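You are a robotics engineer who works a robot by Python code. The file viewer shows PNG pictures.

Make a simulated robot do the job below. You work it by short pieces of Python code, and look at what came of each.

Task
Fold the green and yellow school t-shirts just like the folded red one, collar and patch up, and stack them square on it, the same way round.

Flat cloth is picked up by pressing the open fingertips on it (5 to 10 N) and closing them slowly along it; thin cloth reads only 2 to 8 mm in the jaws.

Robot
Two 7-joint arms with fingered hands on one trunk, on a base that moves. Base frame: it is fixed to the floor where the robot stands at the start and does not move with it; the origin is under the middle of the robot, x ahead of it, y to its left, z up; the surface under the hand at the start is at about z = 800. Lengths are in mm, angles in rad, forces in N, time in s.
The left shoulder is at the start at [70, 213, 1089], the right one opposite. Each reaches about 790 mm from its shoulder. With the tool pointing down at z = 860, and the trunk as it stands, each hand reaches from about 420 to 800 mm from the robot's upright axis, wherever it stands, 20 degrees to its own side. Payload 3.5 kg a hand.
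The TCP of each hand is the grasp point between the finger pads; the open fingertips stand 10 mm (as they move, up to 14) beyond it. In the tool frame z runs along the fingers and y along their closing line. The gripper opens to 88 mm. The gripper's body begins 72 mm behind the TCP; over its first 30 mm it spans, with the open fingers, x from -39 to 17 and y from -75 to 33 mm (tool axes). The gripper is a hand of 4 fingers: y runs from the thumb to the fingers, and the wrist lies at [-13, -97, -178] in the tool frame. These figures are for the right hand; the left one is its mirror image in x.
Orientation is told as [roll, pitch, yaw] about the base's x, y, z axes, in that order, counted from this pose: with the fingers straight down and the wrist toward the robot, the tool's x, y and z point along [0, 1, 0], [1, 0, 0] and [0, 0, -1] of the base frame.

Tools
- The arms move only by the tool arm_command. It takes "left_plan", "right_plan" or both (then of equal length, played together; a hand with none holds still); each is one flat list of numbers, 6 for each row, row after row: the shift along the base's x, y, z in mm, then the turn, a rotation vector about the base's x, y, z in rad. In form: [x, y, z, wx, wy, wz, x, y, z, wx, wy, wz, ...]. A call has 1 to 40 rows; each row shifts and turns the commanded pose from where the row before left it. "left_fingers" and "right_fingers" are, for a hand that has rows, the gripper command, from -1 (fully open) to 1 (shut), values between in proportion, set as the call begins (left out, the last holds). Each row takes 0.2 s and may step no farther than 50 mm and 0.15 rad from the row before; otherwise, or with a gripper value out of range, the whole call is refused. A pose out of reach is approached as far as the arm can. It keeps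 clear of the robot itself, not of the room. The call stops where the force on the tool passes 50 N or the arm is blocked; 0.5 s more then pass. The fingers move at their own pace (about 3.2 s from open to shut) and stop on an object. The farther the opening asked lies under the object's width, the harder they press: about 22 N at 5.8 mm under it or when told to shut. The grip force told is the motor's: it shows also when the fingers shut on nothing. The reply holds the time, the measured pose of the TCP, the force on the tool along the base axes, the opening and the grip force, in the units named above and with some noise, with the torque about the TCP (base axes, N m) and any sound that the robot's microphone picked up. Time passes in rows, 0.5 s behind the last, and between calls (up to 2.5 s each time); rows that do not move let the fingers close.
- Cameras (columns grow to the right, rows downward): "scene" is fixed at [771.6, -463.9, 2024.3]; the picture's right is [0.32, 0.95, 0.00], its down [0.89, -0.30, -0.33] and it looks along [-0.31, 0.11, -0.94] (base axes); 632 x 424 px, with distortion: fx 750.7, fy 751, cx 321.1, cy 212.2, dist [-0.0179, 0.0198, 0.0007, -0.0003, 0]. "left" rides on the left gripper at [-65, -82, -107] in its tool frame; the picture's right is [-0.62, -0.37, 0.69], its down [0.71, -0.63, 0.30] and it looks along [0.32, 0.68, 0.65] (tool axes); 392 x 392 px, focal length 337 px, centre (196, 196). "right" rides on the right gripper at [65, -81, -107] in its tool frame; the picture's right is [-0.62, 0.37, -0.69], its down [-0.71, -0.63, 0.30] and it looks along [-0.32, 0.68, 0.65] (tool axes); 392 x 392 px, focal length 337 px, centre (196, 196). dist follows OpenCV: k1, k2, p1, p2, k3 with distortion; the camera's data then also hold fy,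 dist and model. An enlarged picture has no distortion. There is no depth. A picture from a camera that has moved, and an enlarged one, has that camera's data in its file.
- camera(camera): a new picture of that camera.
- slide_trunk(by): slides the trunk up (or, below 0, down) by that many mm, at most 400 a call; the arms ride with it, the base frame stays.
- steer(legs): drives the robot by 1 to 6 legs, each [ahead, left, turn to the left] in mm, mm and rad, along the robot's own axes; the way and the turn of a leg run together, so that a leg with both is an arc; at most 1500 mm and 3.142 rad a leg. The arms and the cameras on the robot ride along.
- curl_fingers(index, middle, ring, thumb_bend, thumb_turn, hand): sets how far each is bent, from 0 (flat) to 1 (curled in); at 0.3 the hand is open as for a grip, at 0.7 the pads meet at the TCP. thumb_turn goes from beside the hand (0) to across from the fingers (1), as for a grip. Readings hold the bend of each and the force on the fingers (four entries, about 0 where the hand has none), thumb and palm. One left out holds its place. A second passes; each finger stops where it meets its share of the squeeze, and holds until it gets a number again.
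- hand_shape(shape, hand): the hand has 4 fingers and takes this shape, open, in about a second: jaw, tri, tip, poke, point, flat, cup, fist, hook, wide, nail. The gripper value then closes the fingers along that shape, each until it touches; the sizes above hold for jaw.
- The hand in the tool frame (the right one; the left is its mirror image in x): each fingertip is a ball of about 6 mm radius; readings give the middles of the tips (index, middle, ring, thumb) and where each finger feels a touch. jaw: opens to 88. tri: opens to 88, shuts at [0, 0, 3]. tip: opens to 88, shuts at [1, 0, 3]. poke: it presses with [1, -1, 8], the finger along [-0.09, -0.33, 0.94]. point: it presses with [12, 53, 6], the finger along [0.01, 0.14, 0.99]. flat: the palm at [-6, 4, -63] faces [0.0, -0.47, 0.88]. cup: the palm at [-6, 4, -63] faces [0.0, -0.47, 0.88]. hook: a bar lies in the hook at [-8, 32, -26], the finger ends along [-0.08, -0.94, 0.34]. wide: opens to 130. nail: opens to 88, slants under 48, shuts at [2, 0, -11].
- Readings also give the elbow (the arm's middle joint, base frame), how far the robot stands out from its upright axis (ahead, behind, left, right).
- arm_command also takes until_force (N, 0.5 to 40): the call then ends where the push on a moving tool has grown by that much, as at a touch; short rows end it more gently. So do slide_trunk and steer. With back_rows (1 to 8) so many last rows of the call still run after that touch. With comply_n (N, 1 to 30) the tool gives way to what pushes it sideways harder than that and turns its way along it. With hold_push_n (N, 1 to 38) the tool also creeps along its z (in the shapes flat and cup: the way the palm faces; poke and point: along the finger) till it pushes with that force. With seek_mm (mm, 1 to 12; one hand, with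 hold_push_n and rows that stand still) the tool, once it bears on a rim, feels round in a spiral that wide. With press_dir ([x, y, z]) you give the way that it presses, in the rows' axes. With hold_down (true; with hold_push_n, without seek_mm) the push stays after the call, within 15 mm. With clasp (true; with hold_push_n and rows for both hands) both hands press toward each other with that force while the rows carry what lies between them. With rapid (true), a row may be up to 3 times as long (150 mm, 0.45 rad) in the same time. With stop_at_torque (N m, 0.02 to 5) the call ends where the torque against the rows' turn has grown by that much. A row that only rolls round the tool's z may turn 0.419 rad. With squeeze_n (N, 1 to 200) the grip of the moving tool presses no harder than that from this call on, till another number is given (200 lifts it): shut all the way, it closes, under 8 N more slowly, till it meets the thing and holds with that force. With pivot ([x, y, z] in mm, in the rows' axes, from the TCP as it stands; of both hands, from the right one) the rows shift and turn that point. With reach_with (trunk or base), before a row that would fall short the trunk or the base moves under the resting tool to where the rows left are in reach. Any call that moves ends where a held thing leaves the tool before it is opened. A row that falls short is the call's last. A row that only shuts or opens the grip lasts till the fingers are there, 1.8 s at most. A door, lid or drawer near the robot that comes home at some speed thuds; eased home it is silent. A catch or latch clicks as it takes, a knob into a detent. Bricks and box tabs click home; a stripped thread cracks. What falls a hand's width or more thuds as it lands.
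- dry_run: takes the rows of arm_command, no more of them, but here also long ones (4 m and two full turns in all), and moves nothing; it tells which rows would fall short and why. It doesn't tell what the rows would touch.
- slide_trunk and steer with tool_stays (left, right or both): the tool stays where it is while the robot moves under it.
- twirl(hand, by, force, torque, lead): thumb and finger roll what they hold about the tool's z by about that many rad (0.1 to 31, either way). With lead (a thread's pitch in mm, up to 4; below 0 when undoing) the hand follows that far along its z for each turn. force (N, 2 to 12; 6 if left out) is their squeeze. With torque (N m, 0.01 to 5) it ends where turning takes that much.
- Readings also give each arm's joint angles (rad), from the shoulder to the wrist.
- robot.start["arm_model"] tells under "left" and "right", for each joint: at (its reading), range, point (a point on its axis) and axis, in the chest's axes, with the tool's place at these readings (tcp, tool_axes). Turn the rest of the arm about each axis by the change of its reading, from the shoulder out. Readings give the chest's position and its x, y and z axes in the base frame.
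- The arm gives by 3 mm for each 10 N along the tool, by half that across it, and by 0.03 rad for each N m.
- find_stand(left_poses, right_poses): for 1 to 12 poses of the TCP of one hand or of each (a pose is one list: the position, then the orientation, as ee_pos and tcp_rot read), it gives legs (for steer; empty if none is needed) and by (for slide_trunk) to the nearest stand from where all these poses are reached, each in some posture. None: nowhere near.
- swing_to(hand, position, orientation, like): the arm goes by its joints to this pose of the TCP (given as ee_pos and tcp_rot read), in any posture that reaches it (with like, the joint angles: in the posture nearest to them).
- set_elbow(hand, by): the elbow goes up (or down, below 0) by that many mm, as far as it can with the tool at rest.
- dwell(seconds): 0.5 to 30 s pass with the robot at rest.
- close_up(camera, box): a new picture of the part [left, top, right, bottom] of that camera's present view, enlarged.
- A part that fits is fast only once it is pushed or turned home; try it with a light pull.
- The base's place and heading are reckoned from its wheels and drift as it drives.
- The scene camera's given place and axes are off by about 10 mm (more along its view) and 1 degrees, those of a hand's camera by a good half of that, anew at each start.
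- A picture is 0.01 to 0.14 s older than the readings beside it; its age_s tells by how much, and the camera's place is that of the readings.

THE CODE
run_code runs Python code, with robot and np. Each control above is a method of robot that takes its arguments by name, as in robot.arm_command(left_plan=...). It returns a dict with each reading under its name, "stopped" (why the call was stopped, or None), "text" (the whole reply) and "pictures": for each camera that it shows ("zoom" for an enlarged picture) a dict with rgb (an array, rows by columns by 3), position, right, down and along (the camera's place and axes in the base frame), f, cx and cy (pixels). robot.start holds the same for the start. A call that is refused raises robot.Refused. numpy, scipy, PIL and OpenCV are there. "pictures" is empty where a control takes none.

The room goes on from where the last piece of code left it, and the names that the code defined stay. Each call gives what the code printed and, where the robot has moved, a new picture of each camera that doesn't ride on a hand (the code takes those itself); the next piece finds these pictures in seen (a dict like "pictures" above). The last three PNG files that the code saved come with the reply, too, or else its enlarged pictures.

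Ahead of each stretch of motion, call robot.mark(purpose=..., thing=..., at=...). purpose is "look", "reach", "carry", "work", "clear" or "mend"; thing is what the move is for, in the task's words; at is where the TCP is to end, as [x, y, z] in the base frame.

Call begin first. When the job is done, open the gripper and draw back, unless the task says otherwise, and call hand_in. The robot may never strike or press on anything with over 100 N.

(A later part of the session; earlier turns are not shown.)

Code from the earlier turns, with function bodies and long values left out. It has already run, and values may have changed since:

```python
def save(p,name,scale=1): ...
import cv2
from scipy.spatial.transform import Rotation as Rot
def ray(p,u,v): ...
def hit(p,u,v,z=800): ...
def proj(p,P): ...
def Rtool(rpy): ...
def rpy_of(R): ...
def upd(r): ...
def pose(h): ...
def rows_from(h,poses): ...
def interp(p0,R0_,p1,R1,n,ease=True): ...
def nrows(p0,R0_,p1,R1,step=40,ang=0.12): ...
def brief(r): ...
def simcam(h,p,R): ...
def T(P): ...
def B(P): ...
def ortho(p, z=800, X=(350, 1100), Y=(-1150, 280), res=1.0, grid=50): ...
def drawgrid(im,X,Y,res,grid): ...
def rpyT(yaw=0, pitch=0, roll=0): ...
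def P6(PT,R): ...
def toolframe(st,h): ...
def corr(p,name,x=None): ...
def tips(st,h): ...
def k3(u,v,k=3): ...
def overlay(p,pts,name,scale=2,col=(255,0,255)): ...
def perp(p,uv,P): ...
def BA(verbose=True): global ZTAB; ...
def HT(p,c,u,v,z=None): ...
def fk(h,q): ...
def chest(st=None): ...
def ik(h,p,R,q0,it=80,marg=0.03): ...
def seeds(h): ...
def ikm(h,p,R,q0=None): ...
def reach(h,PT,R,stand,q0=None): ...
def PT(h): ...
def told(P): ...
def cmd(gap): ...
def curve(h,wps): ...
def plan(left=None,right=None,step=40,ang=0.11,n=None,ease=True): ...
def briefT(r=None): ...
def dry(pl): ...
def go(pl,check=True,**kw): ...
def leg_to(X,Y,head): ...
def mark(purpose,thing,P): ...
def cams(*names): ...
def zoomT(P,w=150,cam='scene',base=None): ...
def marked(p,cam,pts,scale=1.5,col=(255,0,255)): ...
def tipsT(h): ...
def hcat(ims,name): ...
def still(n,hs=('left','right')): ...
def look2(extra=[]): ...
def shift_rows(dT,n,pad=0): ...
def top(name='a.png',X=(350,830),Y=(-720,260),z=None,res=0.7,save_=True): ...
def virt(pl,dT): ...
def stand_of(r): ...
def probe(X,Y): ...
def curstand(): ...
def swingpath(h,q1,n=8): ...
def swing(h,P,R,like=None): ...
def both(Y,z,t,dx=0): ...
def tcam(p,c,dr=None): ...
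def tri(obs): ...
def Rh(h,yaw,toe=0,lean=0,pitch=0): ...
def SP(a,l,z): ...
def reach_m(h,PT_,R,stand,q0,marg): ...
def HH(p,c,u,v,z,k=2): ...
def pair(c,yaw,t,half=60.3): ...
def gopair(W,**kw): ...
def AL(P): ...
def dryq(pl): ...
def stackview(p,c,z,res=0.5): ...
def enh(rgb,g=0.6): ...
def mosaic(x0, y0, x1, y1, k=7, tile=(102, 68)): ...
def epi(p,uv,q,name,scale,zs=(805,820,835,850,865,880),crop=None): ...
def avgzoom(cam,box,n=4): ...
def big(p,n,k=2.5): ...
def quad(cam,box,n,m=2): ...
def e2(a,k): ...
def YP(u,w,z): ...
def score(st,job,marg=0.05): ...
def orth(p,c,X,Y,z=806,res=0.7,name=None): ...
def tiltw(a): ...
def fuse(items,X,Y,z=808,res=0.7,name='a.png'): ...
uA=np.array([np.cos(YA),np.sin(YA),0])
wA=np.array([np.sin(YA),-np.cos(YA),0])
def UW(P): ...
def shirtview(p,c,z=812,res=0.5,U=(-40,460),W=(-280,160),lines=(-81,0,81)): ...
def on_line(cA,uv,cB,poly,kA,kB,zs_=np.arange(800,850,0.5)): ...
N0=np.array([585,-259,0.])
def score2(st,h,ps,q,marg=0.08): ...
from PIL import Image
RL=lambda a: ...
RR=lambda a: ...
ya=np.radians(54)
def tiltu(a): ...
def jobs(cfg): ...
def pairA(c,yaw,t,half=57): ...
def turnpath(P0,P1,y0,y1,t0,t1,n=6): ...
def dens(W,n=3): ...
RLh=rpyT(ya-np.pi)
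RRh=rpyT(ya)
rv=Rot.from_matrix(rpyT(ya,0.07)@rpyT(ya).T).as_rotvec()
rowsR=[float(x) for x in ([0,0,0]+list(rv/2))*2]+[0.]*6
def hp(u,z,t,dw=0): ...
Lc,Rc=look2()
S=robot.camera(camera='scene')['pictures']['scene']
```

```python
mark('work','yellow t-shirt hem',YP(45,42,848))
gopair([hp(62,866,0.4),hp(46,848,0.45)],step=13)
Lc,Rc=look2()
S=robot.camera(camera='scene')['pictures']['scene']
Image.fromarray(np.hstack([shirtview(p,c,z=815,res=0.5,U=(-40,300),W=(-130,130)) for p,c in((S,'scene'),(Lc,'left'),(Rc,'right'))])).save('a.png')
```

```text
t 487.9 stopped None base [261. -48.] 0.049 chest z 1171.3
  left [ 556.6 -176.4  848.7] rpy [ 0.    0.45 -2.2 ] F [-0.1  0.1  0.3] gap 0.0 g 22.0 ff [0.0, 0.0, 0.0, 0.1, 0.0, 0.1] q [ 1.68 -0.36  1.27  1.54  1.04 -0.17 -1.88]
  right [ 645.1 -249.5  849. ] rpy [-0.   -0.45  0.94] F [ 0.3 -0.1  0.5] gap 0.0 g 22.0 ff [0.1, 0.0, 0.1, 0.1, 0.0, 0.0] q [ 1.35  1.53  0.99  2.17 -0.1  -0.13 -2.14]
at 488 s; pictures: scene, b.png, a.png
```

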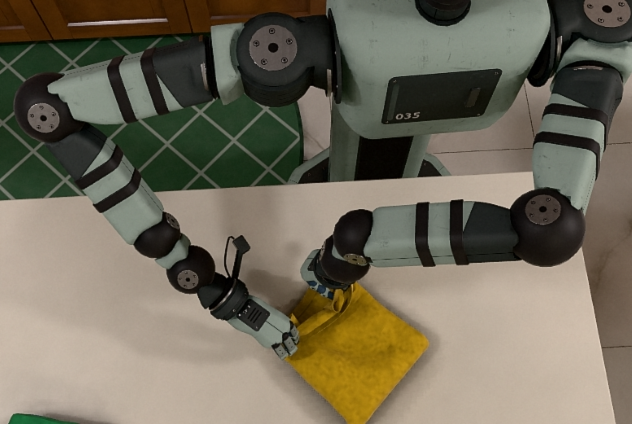

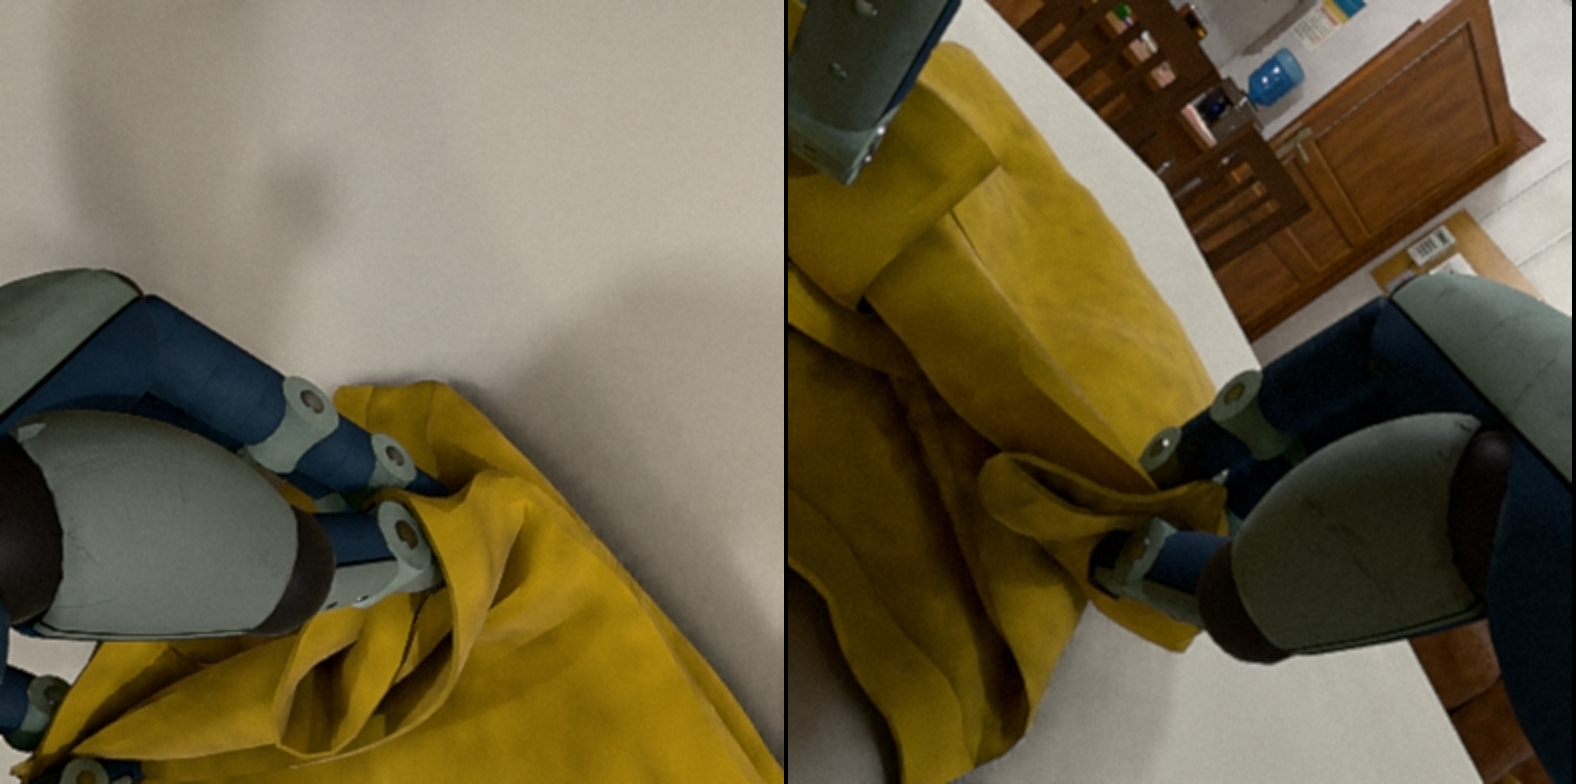

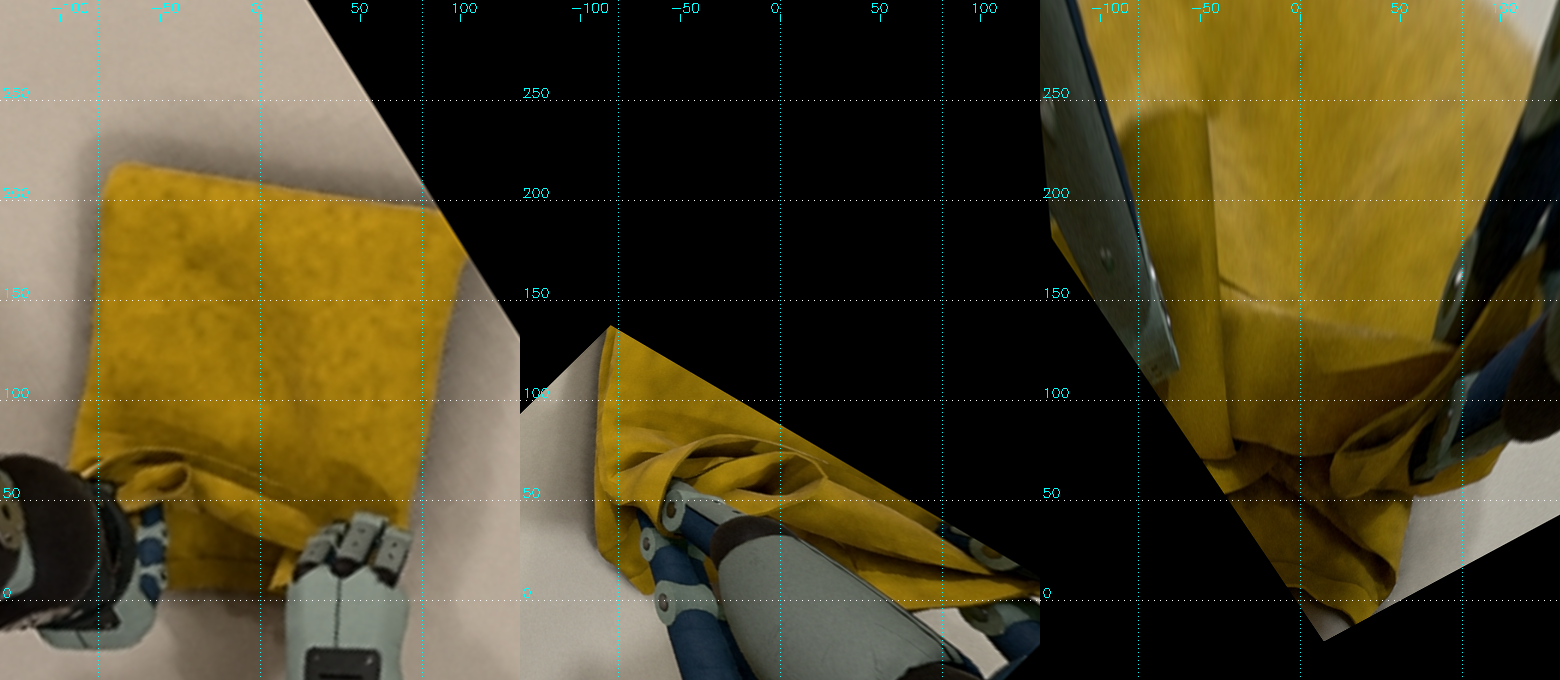

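```python
dn=-(0.991*uA+0.132*wA)
mark('clear','yellow t-shirt hem',PT('right')+dn*26)
pl={'left_plan':shift_rows(dn*24+[0,0,-3],7,1),'right_plan':shift_rows(dn*22+[0,0,-3],7,1)}
go(pl,left_fingers=cmd(28),right_fingers=cmd(28))
Lc,Rc=look2()
S=robot.camera(camera='scene')['pictures']['scene']
Image.fromarray(np.hstack([shirtview(p,c,z=820,res=0.5,U=(-60,280),W=(-130,130)) for p,c in((S,'scene'),(Lc,'left'),(Rc,'right'))])).save('a.png')
```

```text
t 489.9 stopped None base [261. -48.] 0.049 chest z 1169.9
  left [ 540.3 -194.8  845.2] rpy [ 0.    0.45 -2.2 ] F [-0.3  0.2  0.3] gap 28.3 g 0.1 ff [0.1, 0.1, 0.0, 0.1, 0.1, 0.1] q [ 1.53 -0.4   1.41  1.46  1.24 -0.05 -1.95]
  right [ 629.2 -265.4  845.9] rpy [-0.   -0.45  0.94] F [ 0.3 -0.   0.7] gap 28.3 g 0.0 ff [0.0, 0.0, 0.1, 0.0, 0.0, 0.1] q [ 1.34  1.6   0.98  2.18 -0.09 -0.18 -2.18]
at 490 s; pictures: scene, b.png, a.png
```

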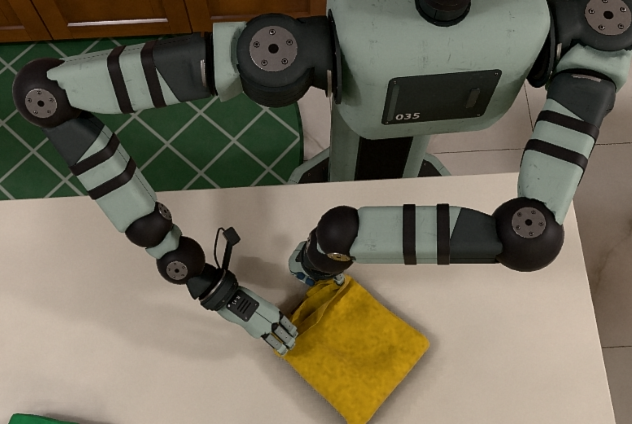

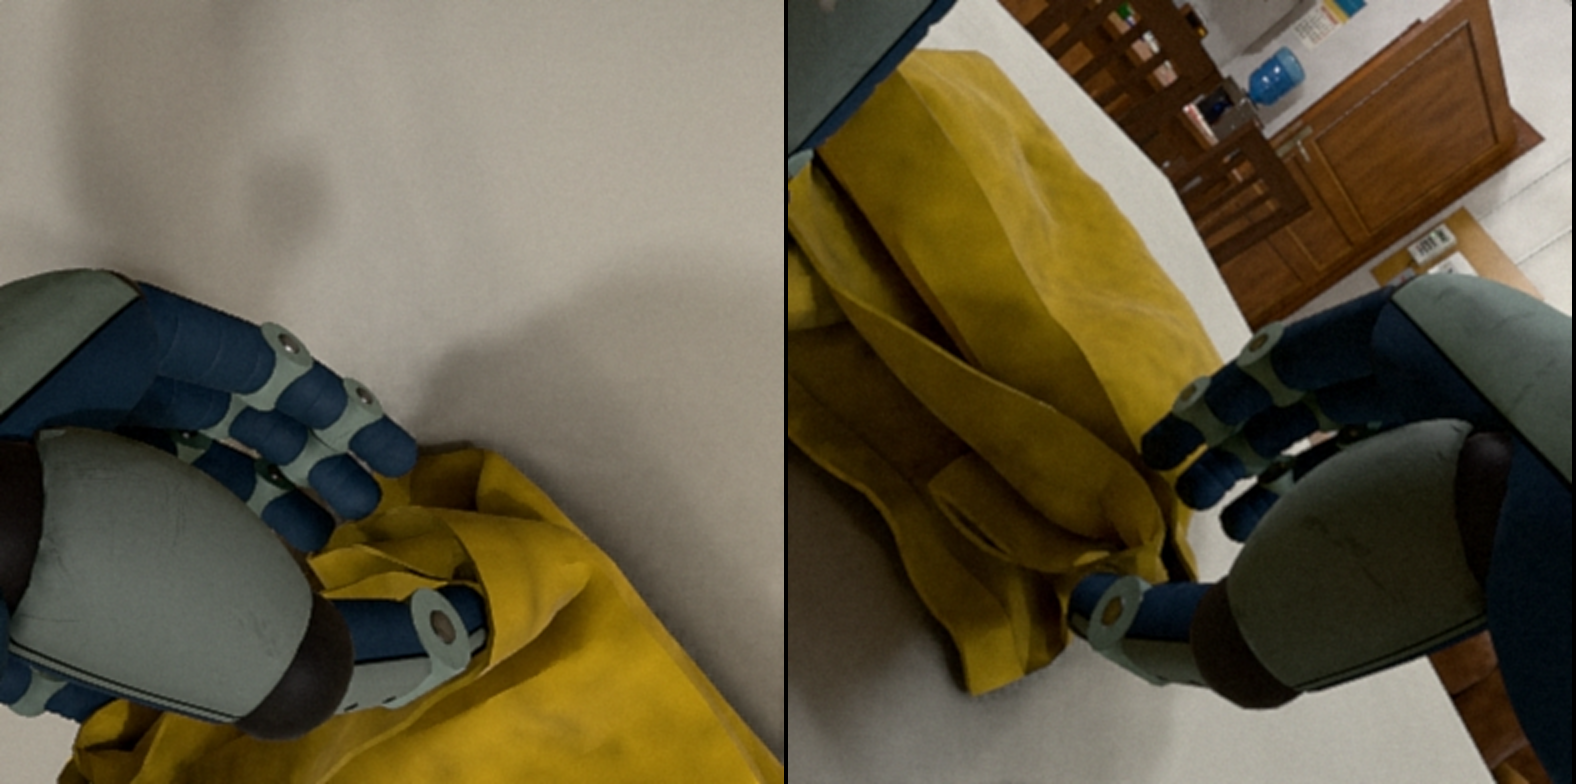

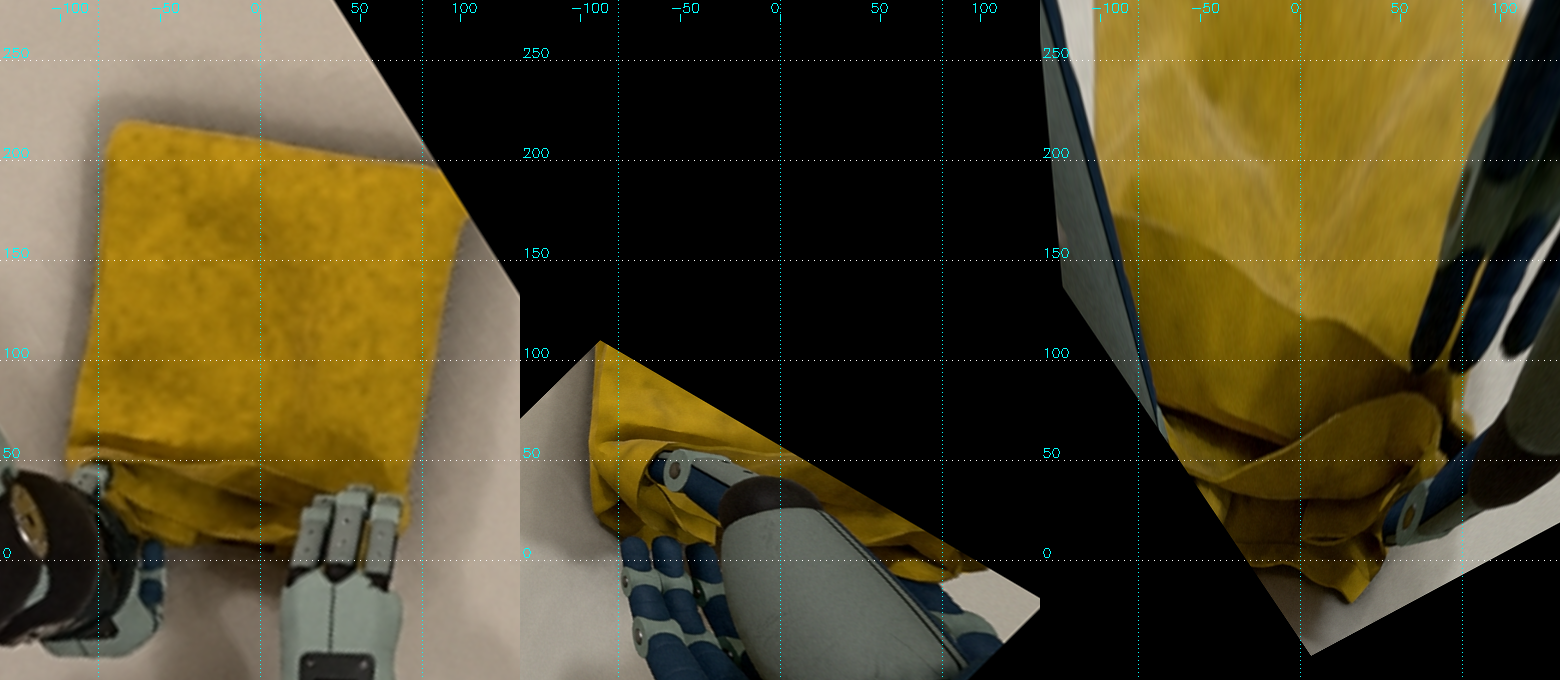

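```python
PL,PR=PT('left'),PT('right')
mark('clear','yellow t-shirt hem',PR+dn*48+[0,0,12])
pl=plan(left=[(PL+dn*30+[0,0,-2],None),(PL+dn*44+[0,0,12],None)],right=[(PR+dn*32+[0,0,-5],None),(PR+dn*48+[0,0,12],None)],step=10)
go(pl)
Lc,Rc=look2()
S=robot.camera(camera='scene')['pictures']['scene']
Image.fromarray(np.hstack([shirtview(p,c,z=820,res=0.5,U=(-60,280),W=(-130,130)) for p,c in((S,'scene'),(Lc,'left'),(Rc,'right'))])).save('a.png')
```

```text
left hand would fall short: row 2, 3, 4, 5, 7 (row 2: joint 2, 5 at its end (1 is at the shoulder); short by 9.0 mm and 0.0 rad; no clear posture reaches the last pose from here; it does with the base -71.0 mm ahead and -71.0 to the left; it does with the tool turned by [-0.244, 0.035, -0.087] rad about the base axes; with reach_with the robot looks for a place from which the rows are in reach)
left fingertips at the last pose, as now bent (base frame): [[415.0, -362.0, 846.0], [424.0, -373.0, 846.0], [432.0, -385.0, 849.0], [447.0, -343.0, 864.0]]
right fingertips at the last pose, as now bent (base frame): [[507.0, -434.0, 864.0], [516.0, -445.0, 864.0], [523.0, -457.0, 867.0], [481.0, -461.0, 846.0]]
Traceback (most recent call last):
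  File "code196", line 4, in <module>
    go(pl)
    ~~^^^^
  File "code13", line 40, in go
    if check and not dry(pl): raise RuntimeError('not in reach')
                              ^^^^^^^^^^^^^^^^^^^^^^^^^^^^^^^^^^
RuntimeError: not in reach
at 490 s; pictures: scene
```

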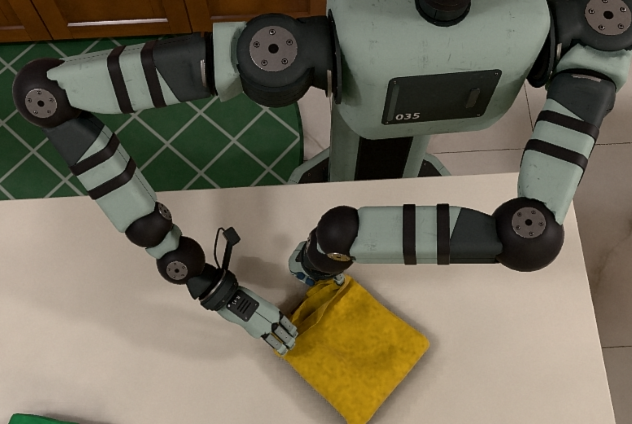

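```python
pl=plan(left=[(PL+dn*28+[0,0,1],tiltu(0.2)@RLh),(PL+dn*42+[0,0,14],tiltu(0.08)@RLh)],right=[(PR+dn*32+[0,0,-5],None),(PR+dn*48+[0,0,12],None)],step=10,ang=0.08)
go(pl)
Lc,Rc=look2()
S=robot.camera(camera='scene')['pictures']['scene']
Image.fromarray(np.hstack([shirtview(p,c,z=820,res=0.5,U=(-60,280),W=(-130,130)) for p,c in((S,'scene'),(Lc,'left'),(Rc,'right'))])).save('a.png')
```

```text
t 492.0 stopped None base [261. -48.] 0.049 chest z 1171.5
  left [ 511.7 -225.3  860.2] rpy [-0.    0.08 -2.2 ] F [-0.4 -0.  -0.5] gap 28.3 g 0.1 ff [0.0, 0.0, 0.0, 0.1, 0.0, 0.0] q [ 1.38 -0.22  1.51  1.58  1.04 -0.07 -2.04]
  right [ 595.6 -299.7  857.3] rpy [-0.   -0.45  0.94] F [ 0.4 -0.5  0.8] gap 28.3 g 0.0 ff [0.0, 0.1, 0.1, 0.0, 0.1, 0.0] q [ 1.28  1.78  1.04  2.21 -0.02 -0.32 -2.25]
at 492 s; pictures: scene, b.png, a.png
```

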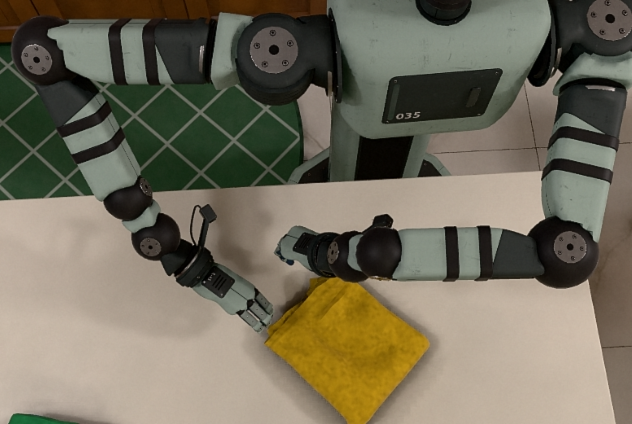

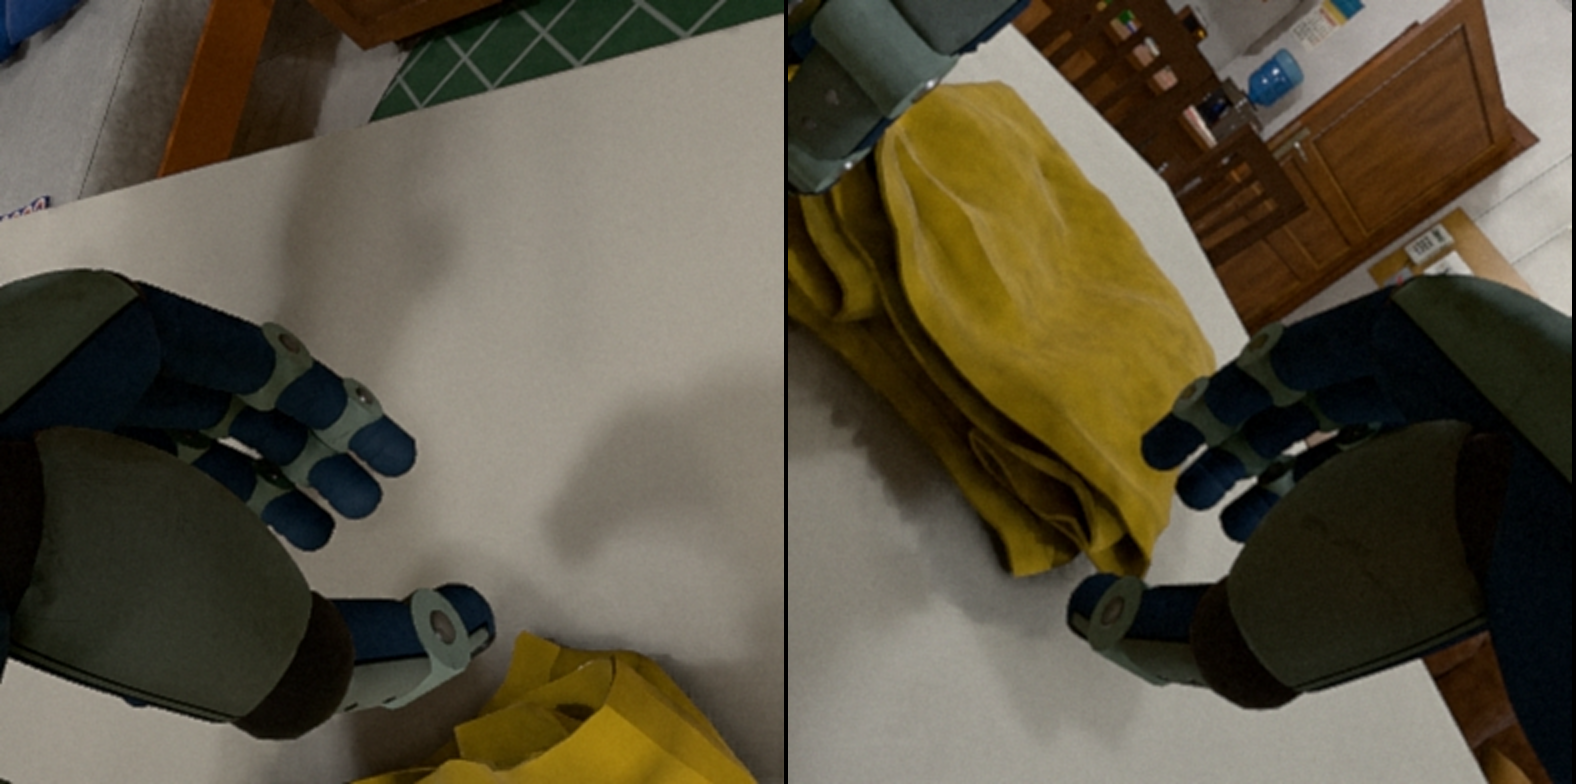

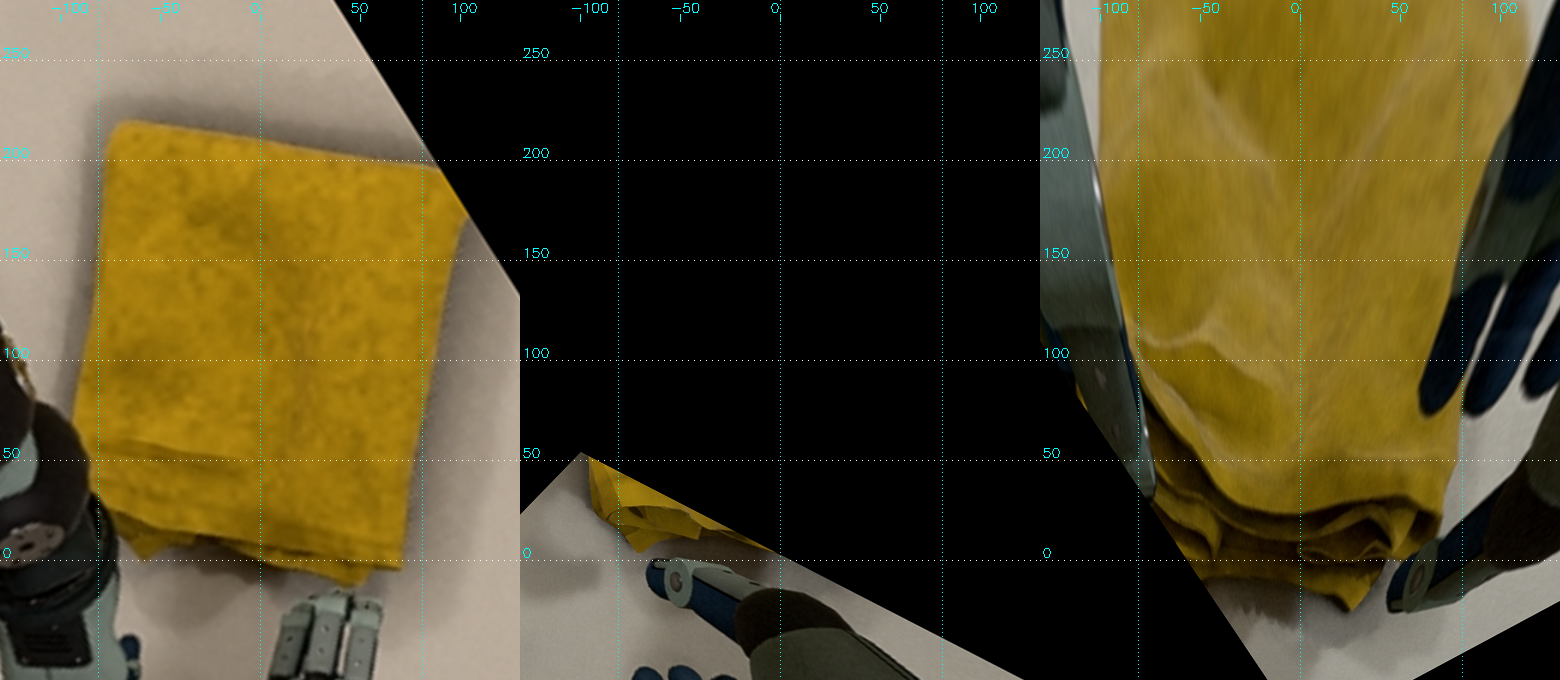

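```python
PA=np.radians(46.4);pu=np.array([np.cos(PA),np.sin(PA),0]);pw=np.array([np.sin(PA),-np.cos(PA),0])
PC=YP(207.5,13,0)
def KP(a,w,z): return PC+a*pu+w*pw+np.array([0,0,z])
def KW(P): d=np.array(P,float)-PC;return np.array([d@pu,d@pw,P[2]]).round(1)
def kp(a,z,t,wl=-63,wr=50,da=0): return (KP(a,wl,z),rpyT(PA-np.pi,t)),(KP(a+da,wr,z),rpyT(PA,-t))
print(KW(PT('left')),KW(PT('right')))
mark('reach','yellow t-shirt fold edge',KP(-10,50,885))
gopair([kp(-200,890,0.15,-55,56),kp(-100,905,0.05),kp(-10,885,-0.1)],step=32,left_fingers=cmd(36),right_fingers=cmd(36))
Lc,Rc=look2()
def packview(p,c,z=820,res=0.5,A=(-250,50),W=(-130,130)):
    global N0,uA,wA
    sv=N0,uA,wA;N0,uA,wA=PC,pu,pw
    try: im=shirtview(p,c,z=z,res=res,U=A,W=W,lines=(-87,0,87))
    finally: N0,uA,wA=sv
    for a in (-215,-200,-150,-100,-50):
        if A[0]<a<A[1]: r0=int((A[1]-a)/res);im[r0,::6]=(255,255,255);cv2.putText(im,str(a),(2,r0-3),0,0.45,(0,255,255),1)
    return im
S=robot.camera(camera='scene')['pictures']['scene']
Image.fromarray(np.hstack([packview(p,c) for p,c in((S,'scene'),(Lc,'left'),(Rc,'right'))])).save('a.png')
```

```text
[-233.5  -61.7  860.2] [-229.5   50.3  857.3]
t 494.6 stopped None base [261. -48.] 0.049 chest z 1171.3
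  left [665.5 -62.1 884.3] rpy [ 0.01 -0.1  -2.33] F [-0.5  0.4 -0.3] gap 35.2 g 0.0 ff [0.0, 0.0, 0.1, 0.0, 0.0, 0.0] q [ 1.53  0.19  1.44  1.32  1.14 -0.69 -2.72]
  right [ 748.1 -139.8  885.3] rpy [0.   0.1  0.81] F [-0.4  0.2  0.4] gap 35.0 g 0.1 ff [0.1, 0.1, 0.0, 0.0, 0.0, 0.1] q [ 1.56  0.78  1.45  1.91  0.92  0.23 -1.29]
at 495 s; pictures: scene, b.png, a.png
```

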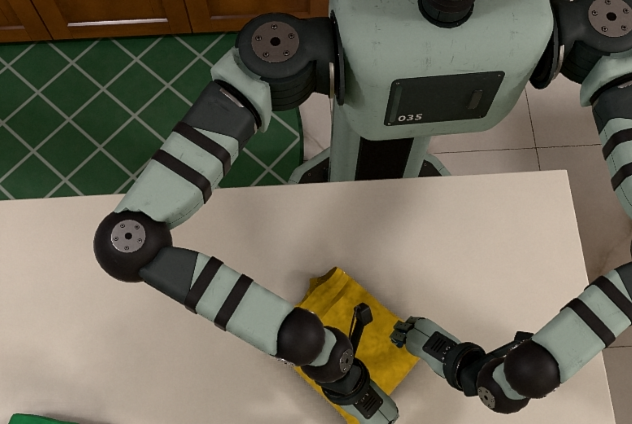

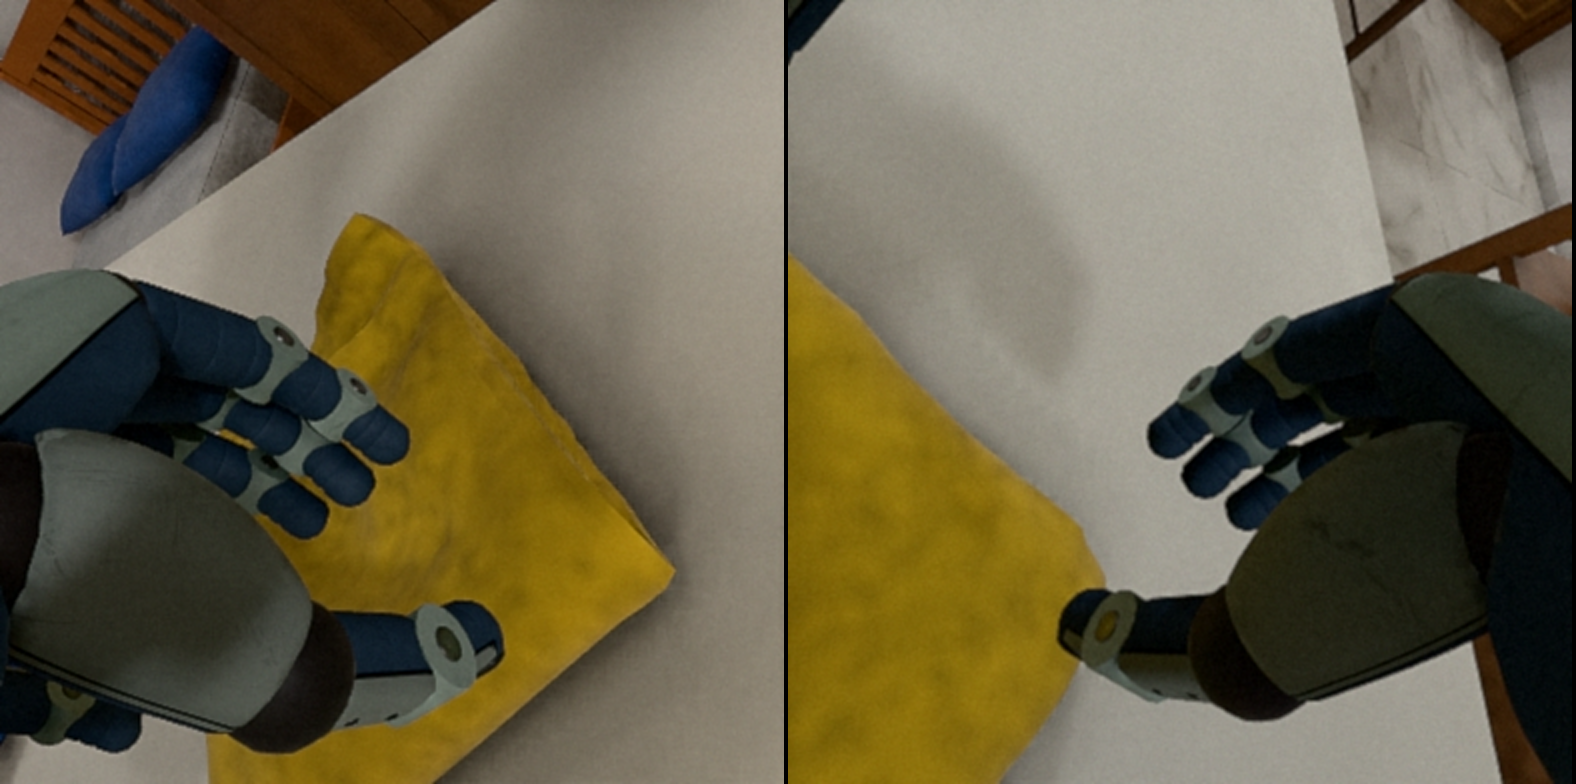

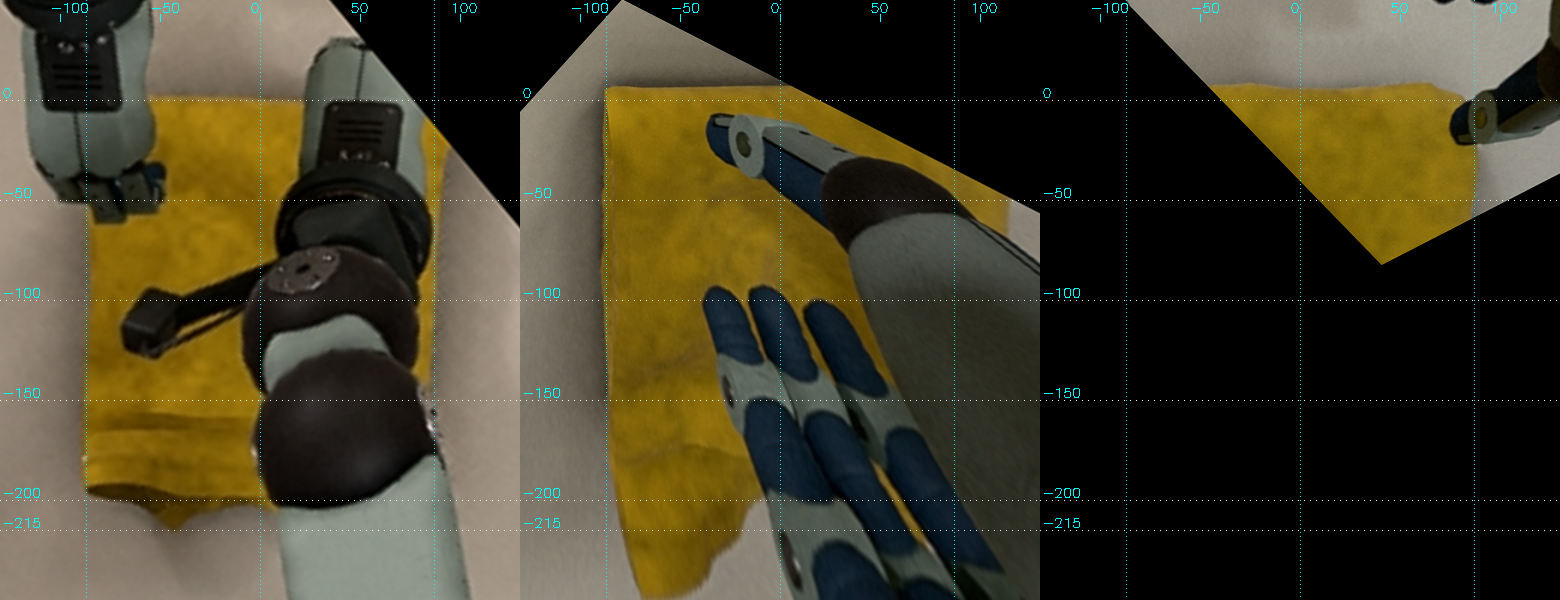

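```python
mark('reach','yellow t-shirt fold edge',KP(-10,55,826))
gopair([kp(-6,855,-0.12,-58,55,-4),kp(-6,826,-0.12,-58,55,-4)],step=17)
go(still(8),check=False,hold_push_n=6)
print([KW(p) for p in tipsT('left')]);print([KW(p) for p in tipsT('right')])
Lc,Rc=look2()
```

```text
t 496.2 stopped None base [261. -48.] 0.049 chest z 1171.3
  left [670.5 -63.  825.9] rpy [-0.01 -0.12 -2.33] F [-0.5  0.2 -0.3] gap 35.2 g 0.0 ff [0.0, 0.0, 0.0, 0.0, 0.1, 0.0] q [ 1.5   0.12  1.2   1.21  0.9  -0.78 -2.7 ]
  right [ 749.6 -145.   825.6] rpy [0.   0.12 0.8 ] F [-0.1 -0.1  0.8] gap 35.0 g 0.0 ff [0.1, 0.0, 0.0, 0.1, 0.0, 0.0] q [ 1.44  0.76  1.38  1.81  0.79  0.28 -1.4 ]
t 498.6 stopped None base [261. -48.] 0.049 chest z 1171.4
  left [669.9 -64.  814.6] rpy [-0.   -0.12 -2.33] F [-0.1 -0.   4.9] gap 35.9 g 0.1 ff [0.0, 0.0, 0.0, 0.0, 0.0, 0.1] q [ 1.48  0.11  1.18  1.18  0.87 -0.79 -2.71]
  right [ 749.5 -145.2  815.8] rpy [0.   0.12 0.8 ] F [0.1 1.2 4.5] gap 36.3 g 0.0 ff [0.0, 0.1, 0.0, 0.0, 0.1, 0.0] q [ 1.42  0.75  1.36  1.79  0.76  0.29 -1.43]
[array([-32.5, -63.5, 815.6]), array([-32. , -50.2, 814.5]), array([-31.4, -34.9, 817.6]), array([ 16.8, -58.6, 808.6])]
[array([ 11.5,  50.3, 809.9]), array([ 12. ,  64.2, 809.9]), array([ 12.3,  78.2, 812.8]), array([-37.4,  54.7, 817.1])]
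at 499 s; pictures: scene, b.png
```

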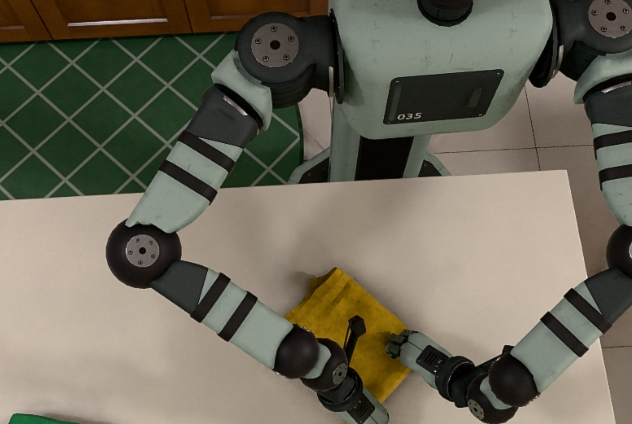

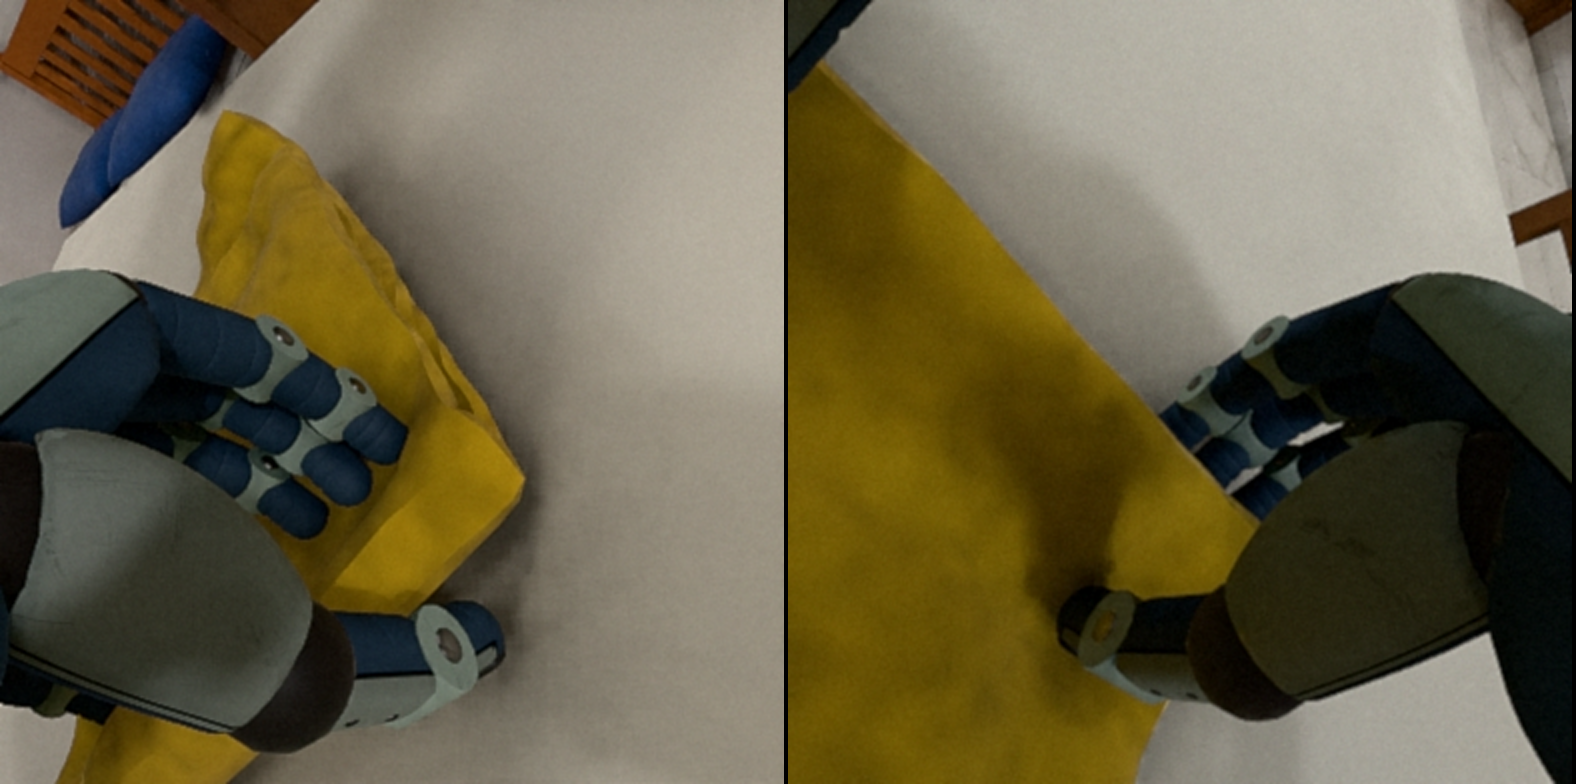

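```python
go({'left_plan':shift_rows(-pu*4,5,5),'right_plan':shift_rows(-pu*3,5,5)},check=False,hold_push_n=6,left_fingers=1,right_fingers=1)
print(KW(PT('left')),KW(PT('right')))
Lc,Rc=look2()
```

```text
t 502.9 stopped None base [261. -48.] 0.047 chest z 1171.4
  left [666.8 -67.5 816. ] rpy [ 0.   -0.12 -2.33] F [0.6 0.3 5.7] gap 3.0 g 21.7 ff [0.0, 0.0, 0.0, 0.1, 0.0, 0.0] q [ 1.48  0.11  1.19  1.2   0.87 -0.78 -2.7 ]
  right [ 747.9 -146.9  817.8] rpy [0.   0.11 0.8 ] F [0.  0.6 6. ] gap 0.0 g 22.1 ff [0.0, 0.0, 0.0, 0.1, 0.0, 0.0] q [ 1.43  0.76  1.36  1.8   0.76  0.29 -1.42]
[-12.3 -58.3 816. ] [-13.9  55.2 817.8]
at 503 s; pictures: scene, b.png
```

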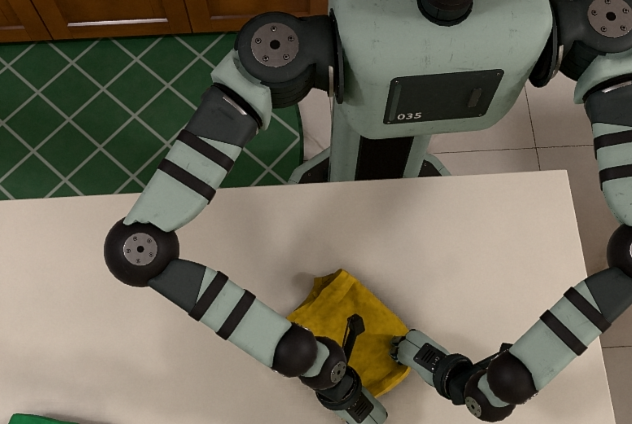

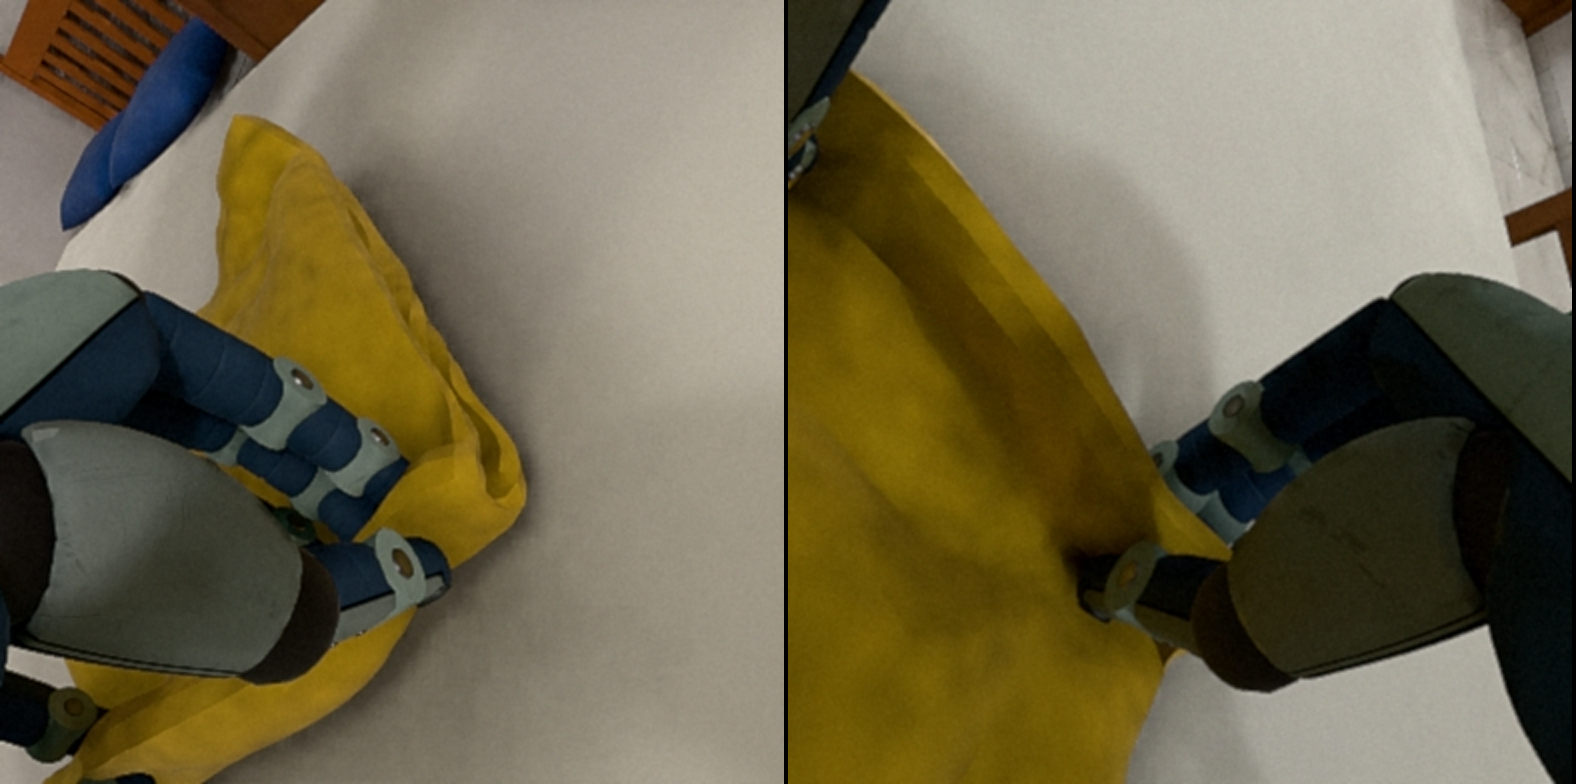

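```python
def kq(a,z,t,dw=0,dy=0): return pairA(KP(a,-1.5+dw,z),PA+dy,t,56.5)
W=[kq(-17,850,-0.08),kq(-35,915,0.05),kq(-62,985,0.22),kq(-80,1050,0.38),kq(-72,1100,0.5,-25,-0.08),kq(-45,1125,0.6,-80,-0.22)]
pl=plan(left=[w[0] for w in W],right=[w[1] for w in W],step=24,ang=0.08)
print(len(pl['left_plan'])//6,dry(pl))
print(W[-1][0][0],W[-1][1][0])
```

```text
right hand would fall short: row 15, 16, 17, 18 (row 15: joint 4 at its end (1 is at the shoulder); short by 17.0 mm and 0.052 rad; the last pose is in reach with the trunk moved by -150.0 mm; with reach_with the robot looks for a place from which the rows are in reach)
left fingertips at the last pose, as now bent (base frame): [[561.0, -187.0, 1114.0], [565.0, -199.0, 1114.0], [571.0, -211.0, 1118.0], [575.0, -189.0, 1124.0]]
right fingertips at the last pose, as now bent (base frame): [[601.0, -291.0, 1119.0], [607.0, -306.0, 1119.0], [609.0, -320.0, 1121.0], [591.0, -300.0, 1110.0]]
18 False
[ 596.00322825  -28.2005185  1125.        ] [ 658.85632096 -122.10732729 1125.        ]
at 503 s; pictures: scene
```

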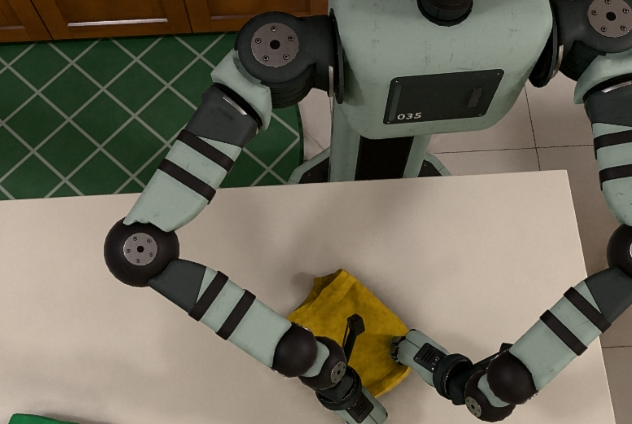

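```python
W=[kq(-17,850,-0.08),kq(-35,915,0.02),kq(-60,985,0.12),kq(-72,1050,0.2),kq(-50,1100,0.28,-5,-0.08),kq(20,1125,0.38,-25,-0.22)]
pl=plan(left=[w[0] for w in W],right=[w[1] for w in W],step=24,ang=0.08)
ok=dry(pl);print(len(pl['left_plan'])//6,ok)
if ok:
    mark('carry','yellow t-shirt',W[-1][1][0])
    go(pl,check=False)
    Lc,Rc=look2()
```

```text
19 True
t 507.3 stopped None base [261. -48.] 0.047 chest z 1171.0
  left [ 680.6  -18.8 1122.3] rpy [-0.    0.38 -2.55] F [-0.3 -0.6 -0.8] gap 2.3 g 21.9 ff [0.0, 0.0, 0.0, 0.1, 0.0, 0.0] q [ 2.43  0.04  1.1   1.46  1.08 -1.14 -2.66]
  right [ 742.6 -113.9 1121.4] rpy [-0.   -0.37  0.6 ] F [ 0.1 -0.2  0.4] gap 0.0 g 21.5 ff [0.1, 0.1, 0.1, 0.0, 0.0, 0.1] q [ 1.98  0.92  1.68  2.27  1.06  0.3  -0.74]
at 508 s; pictures: scene, b.png
```

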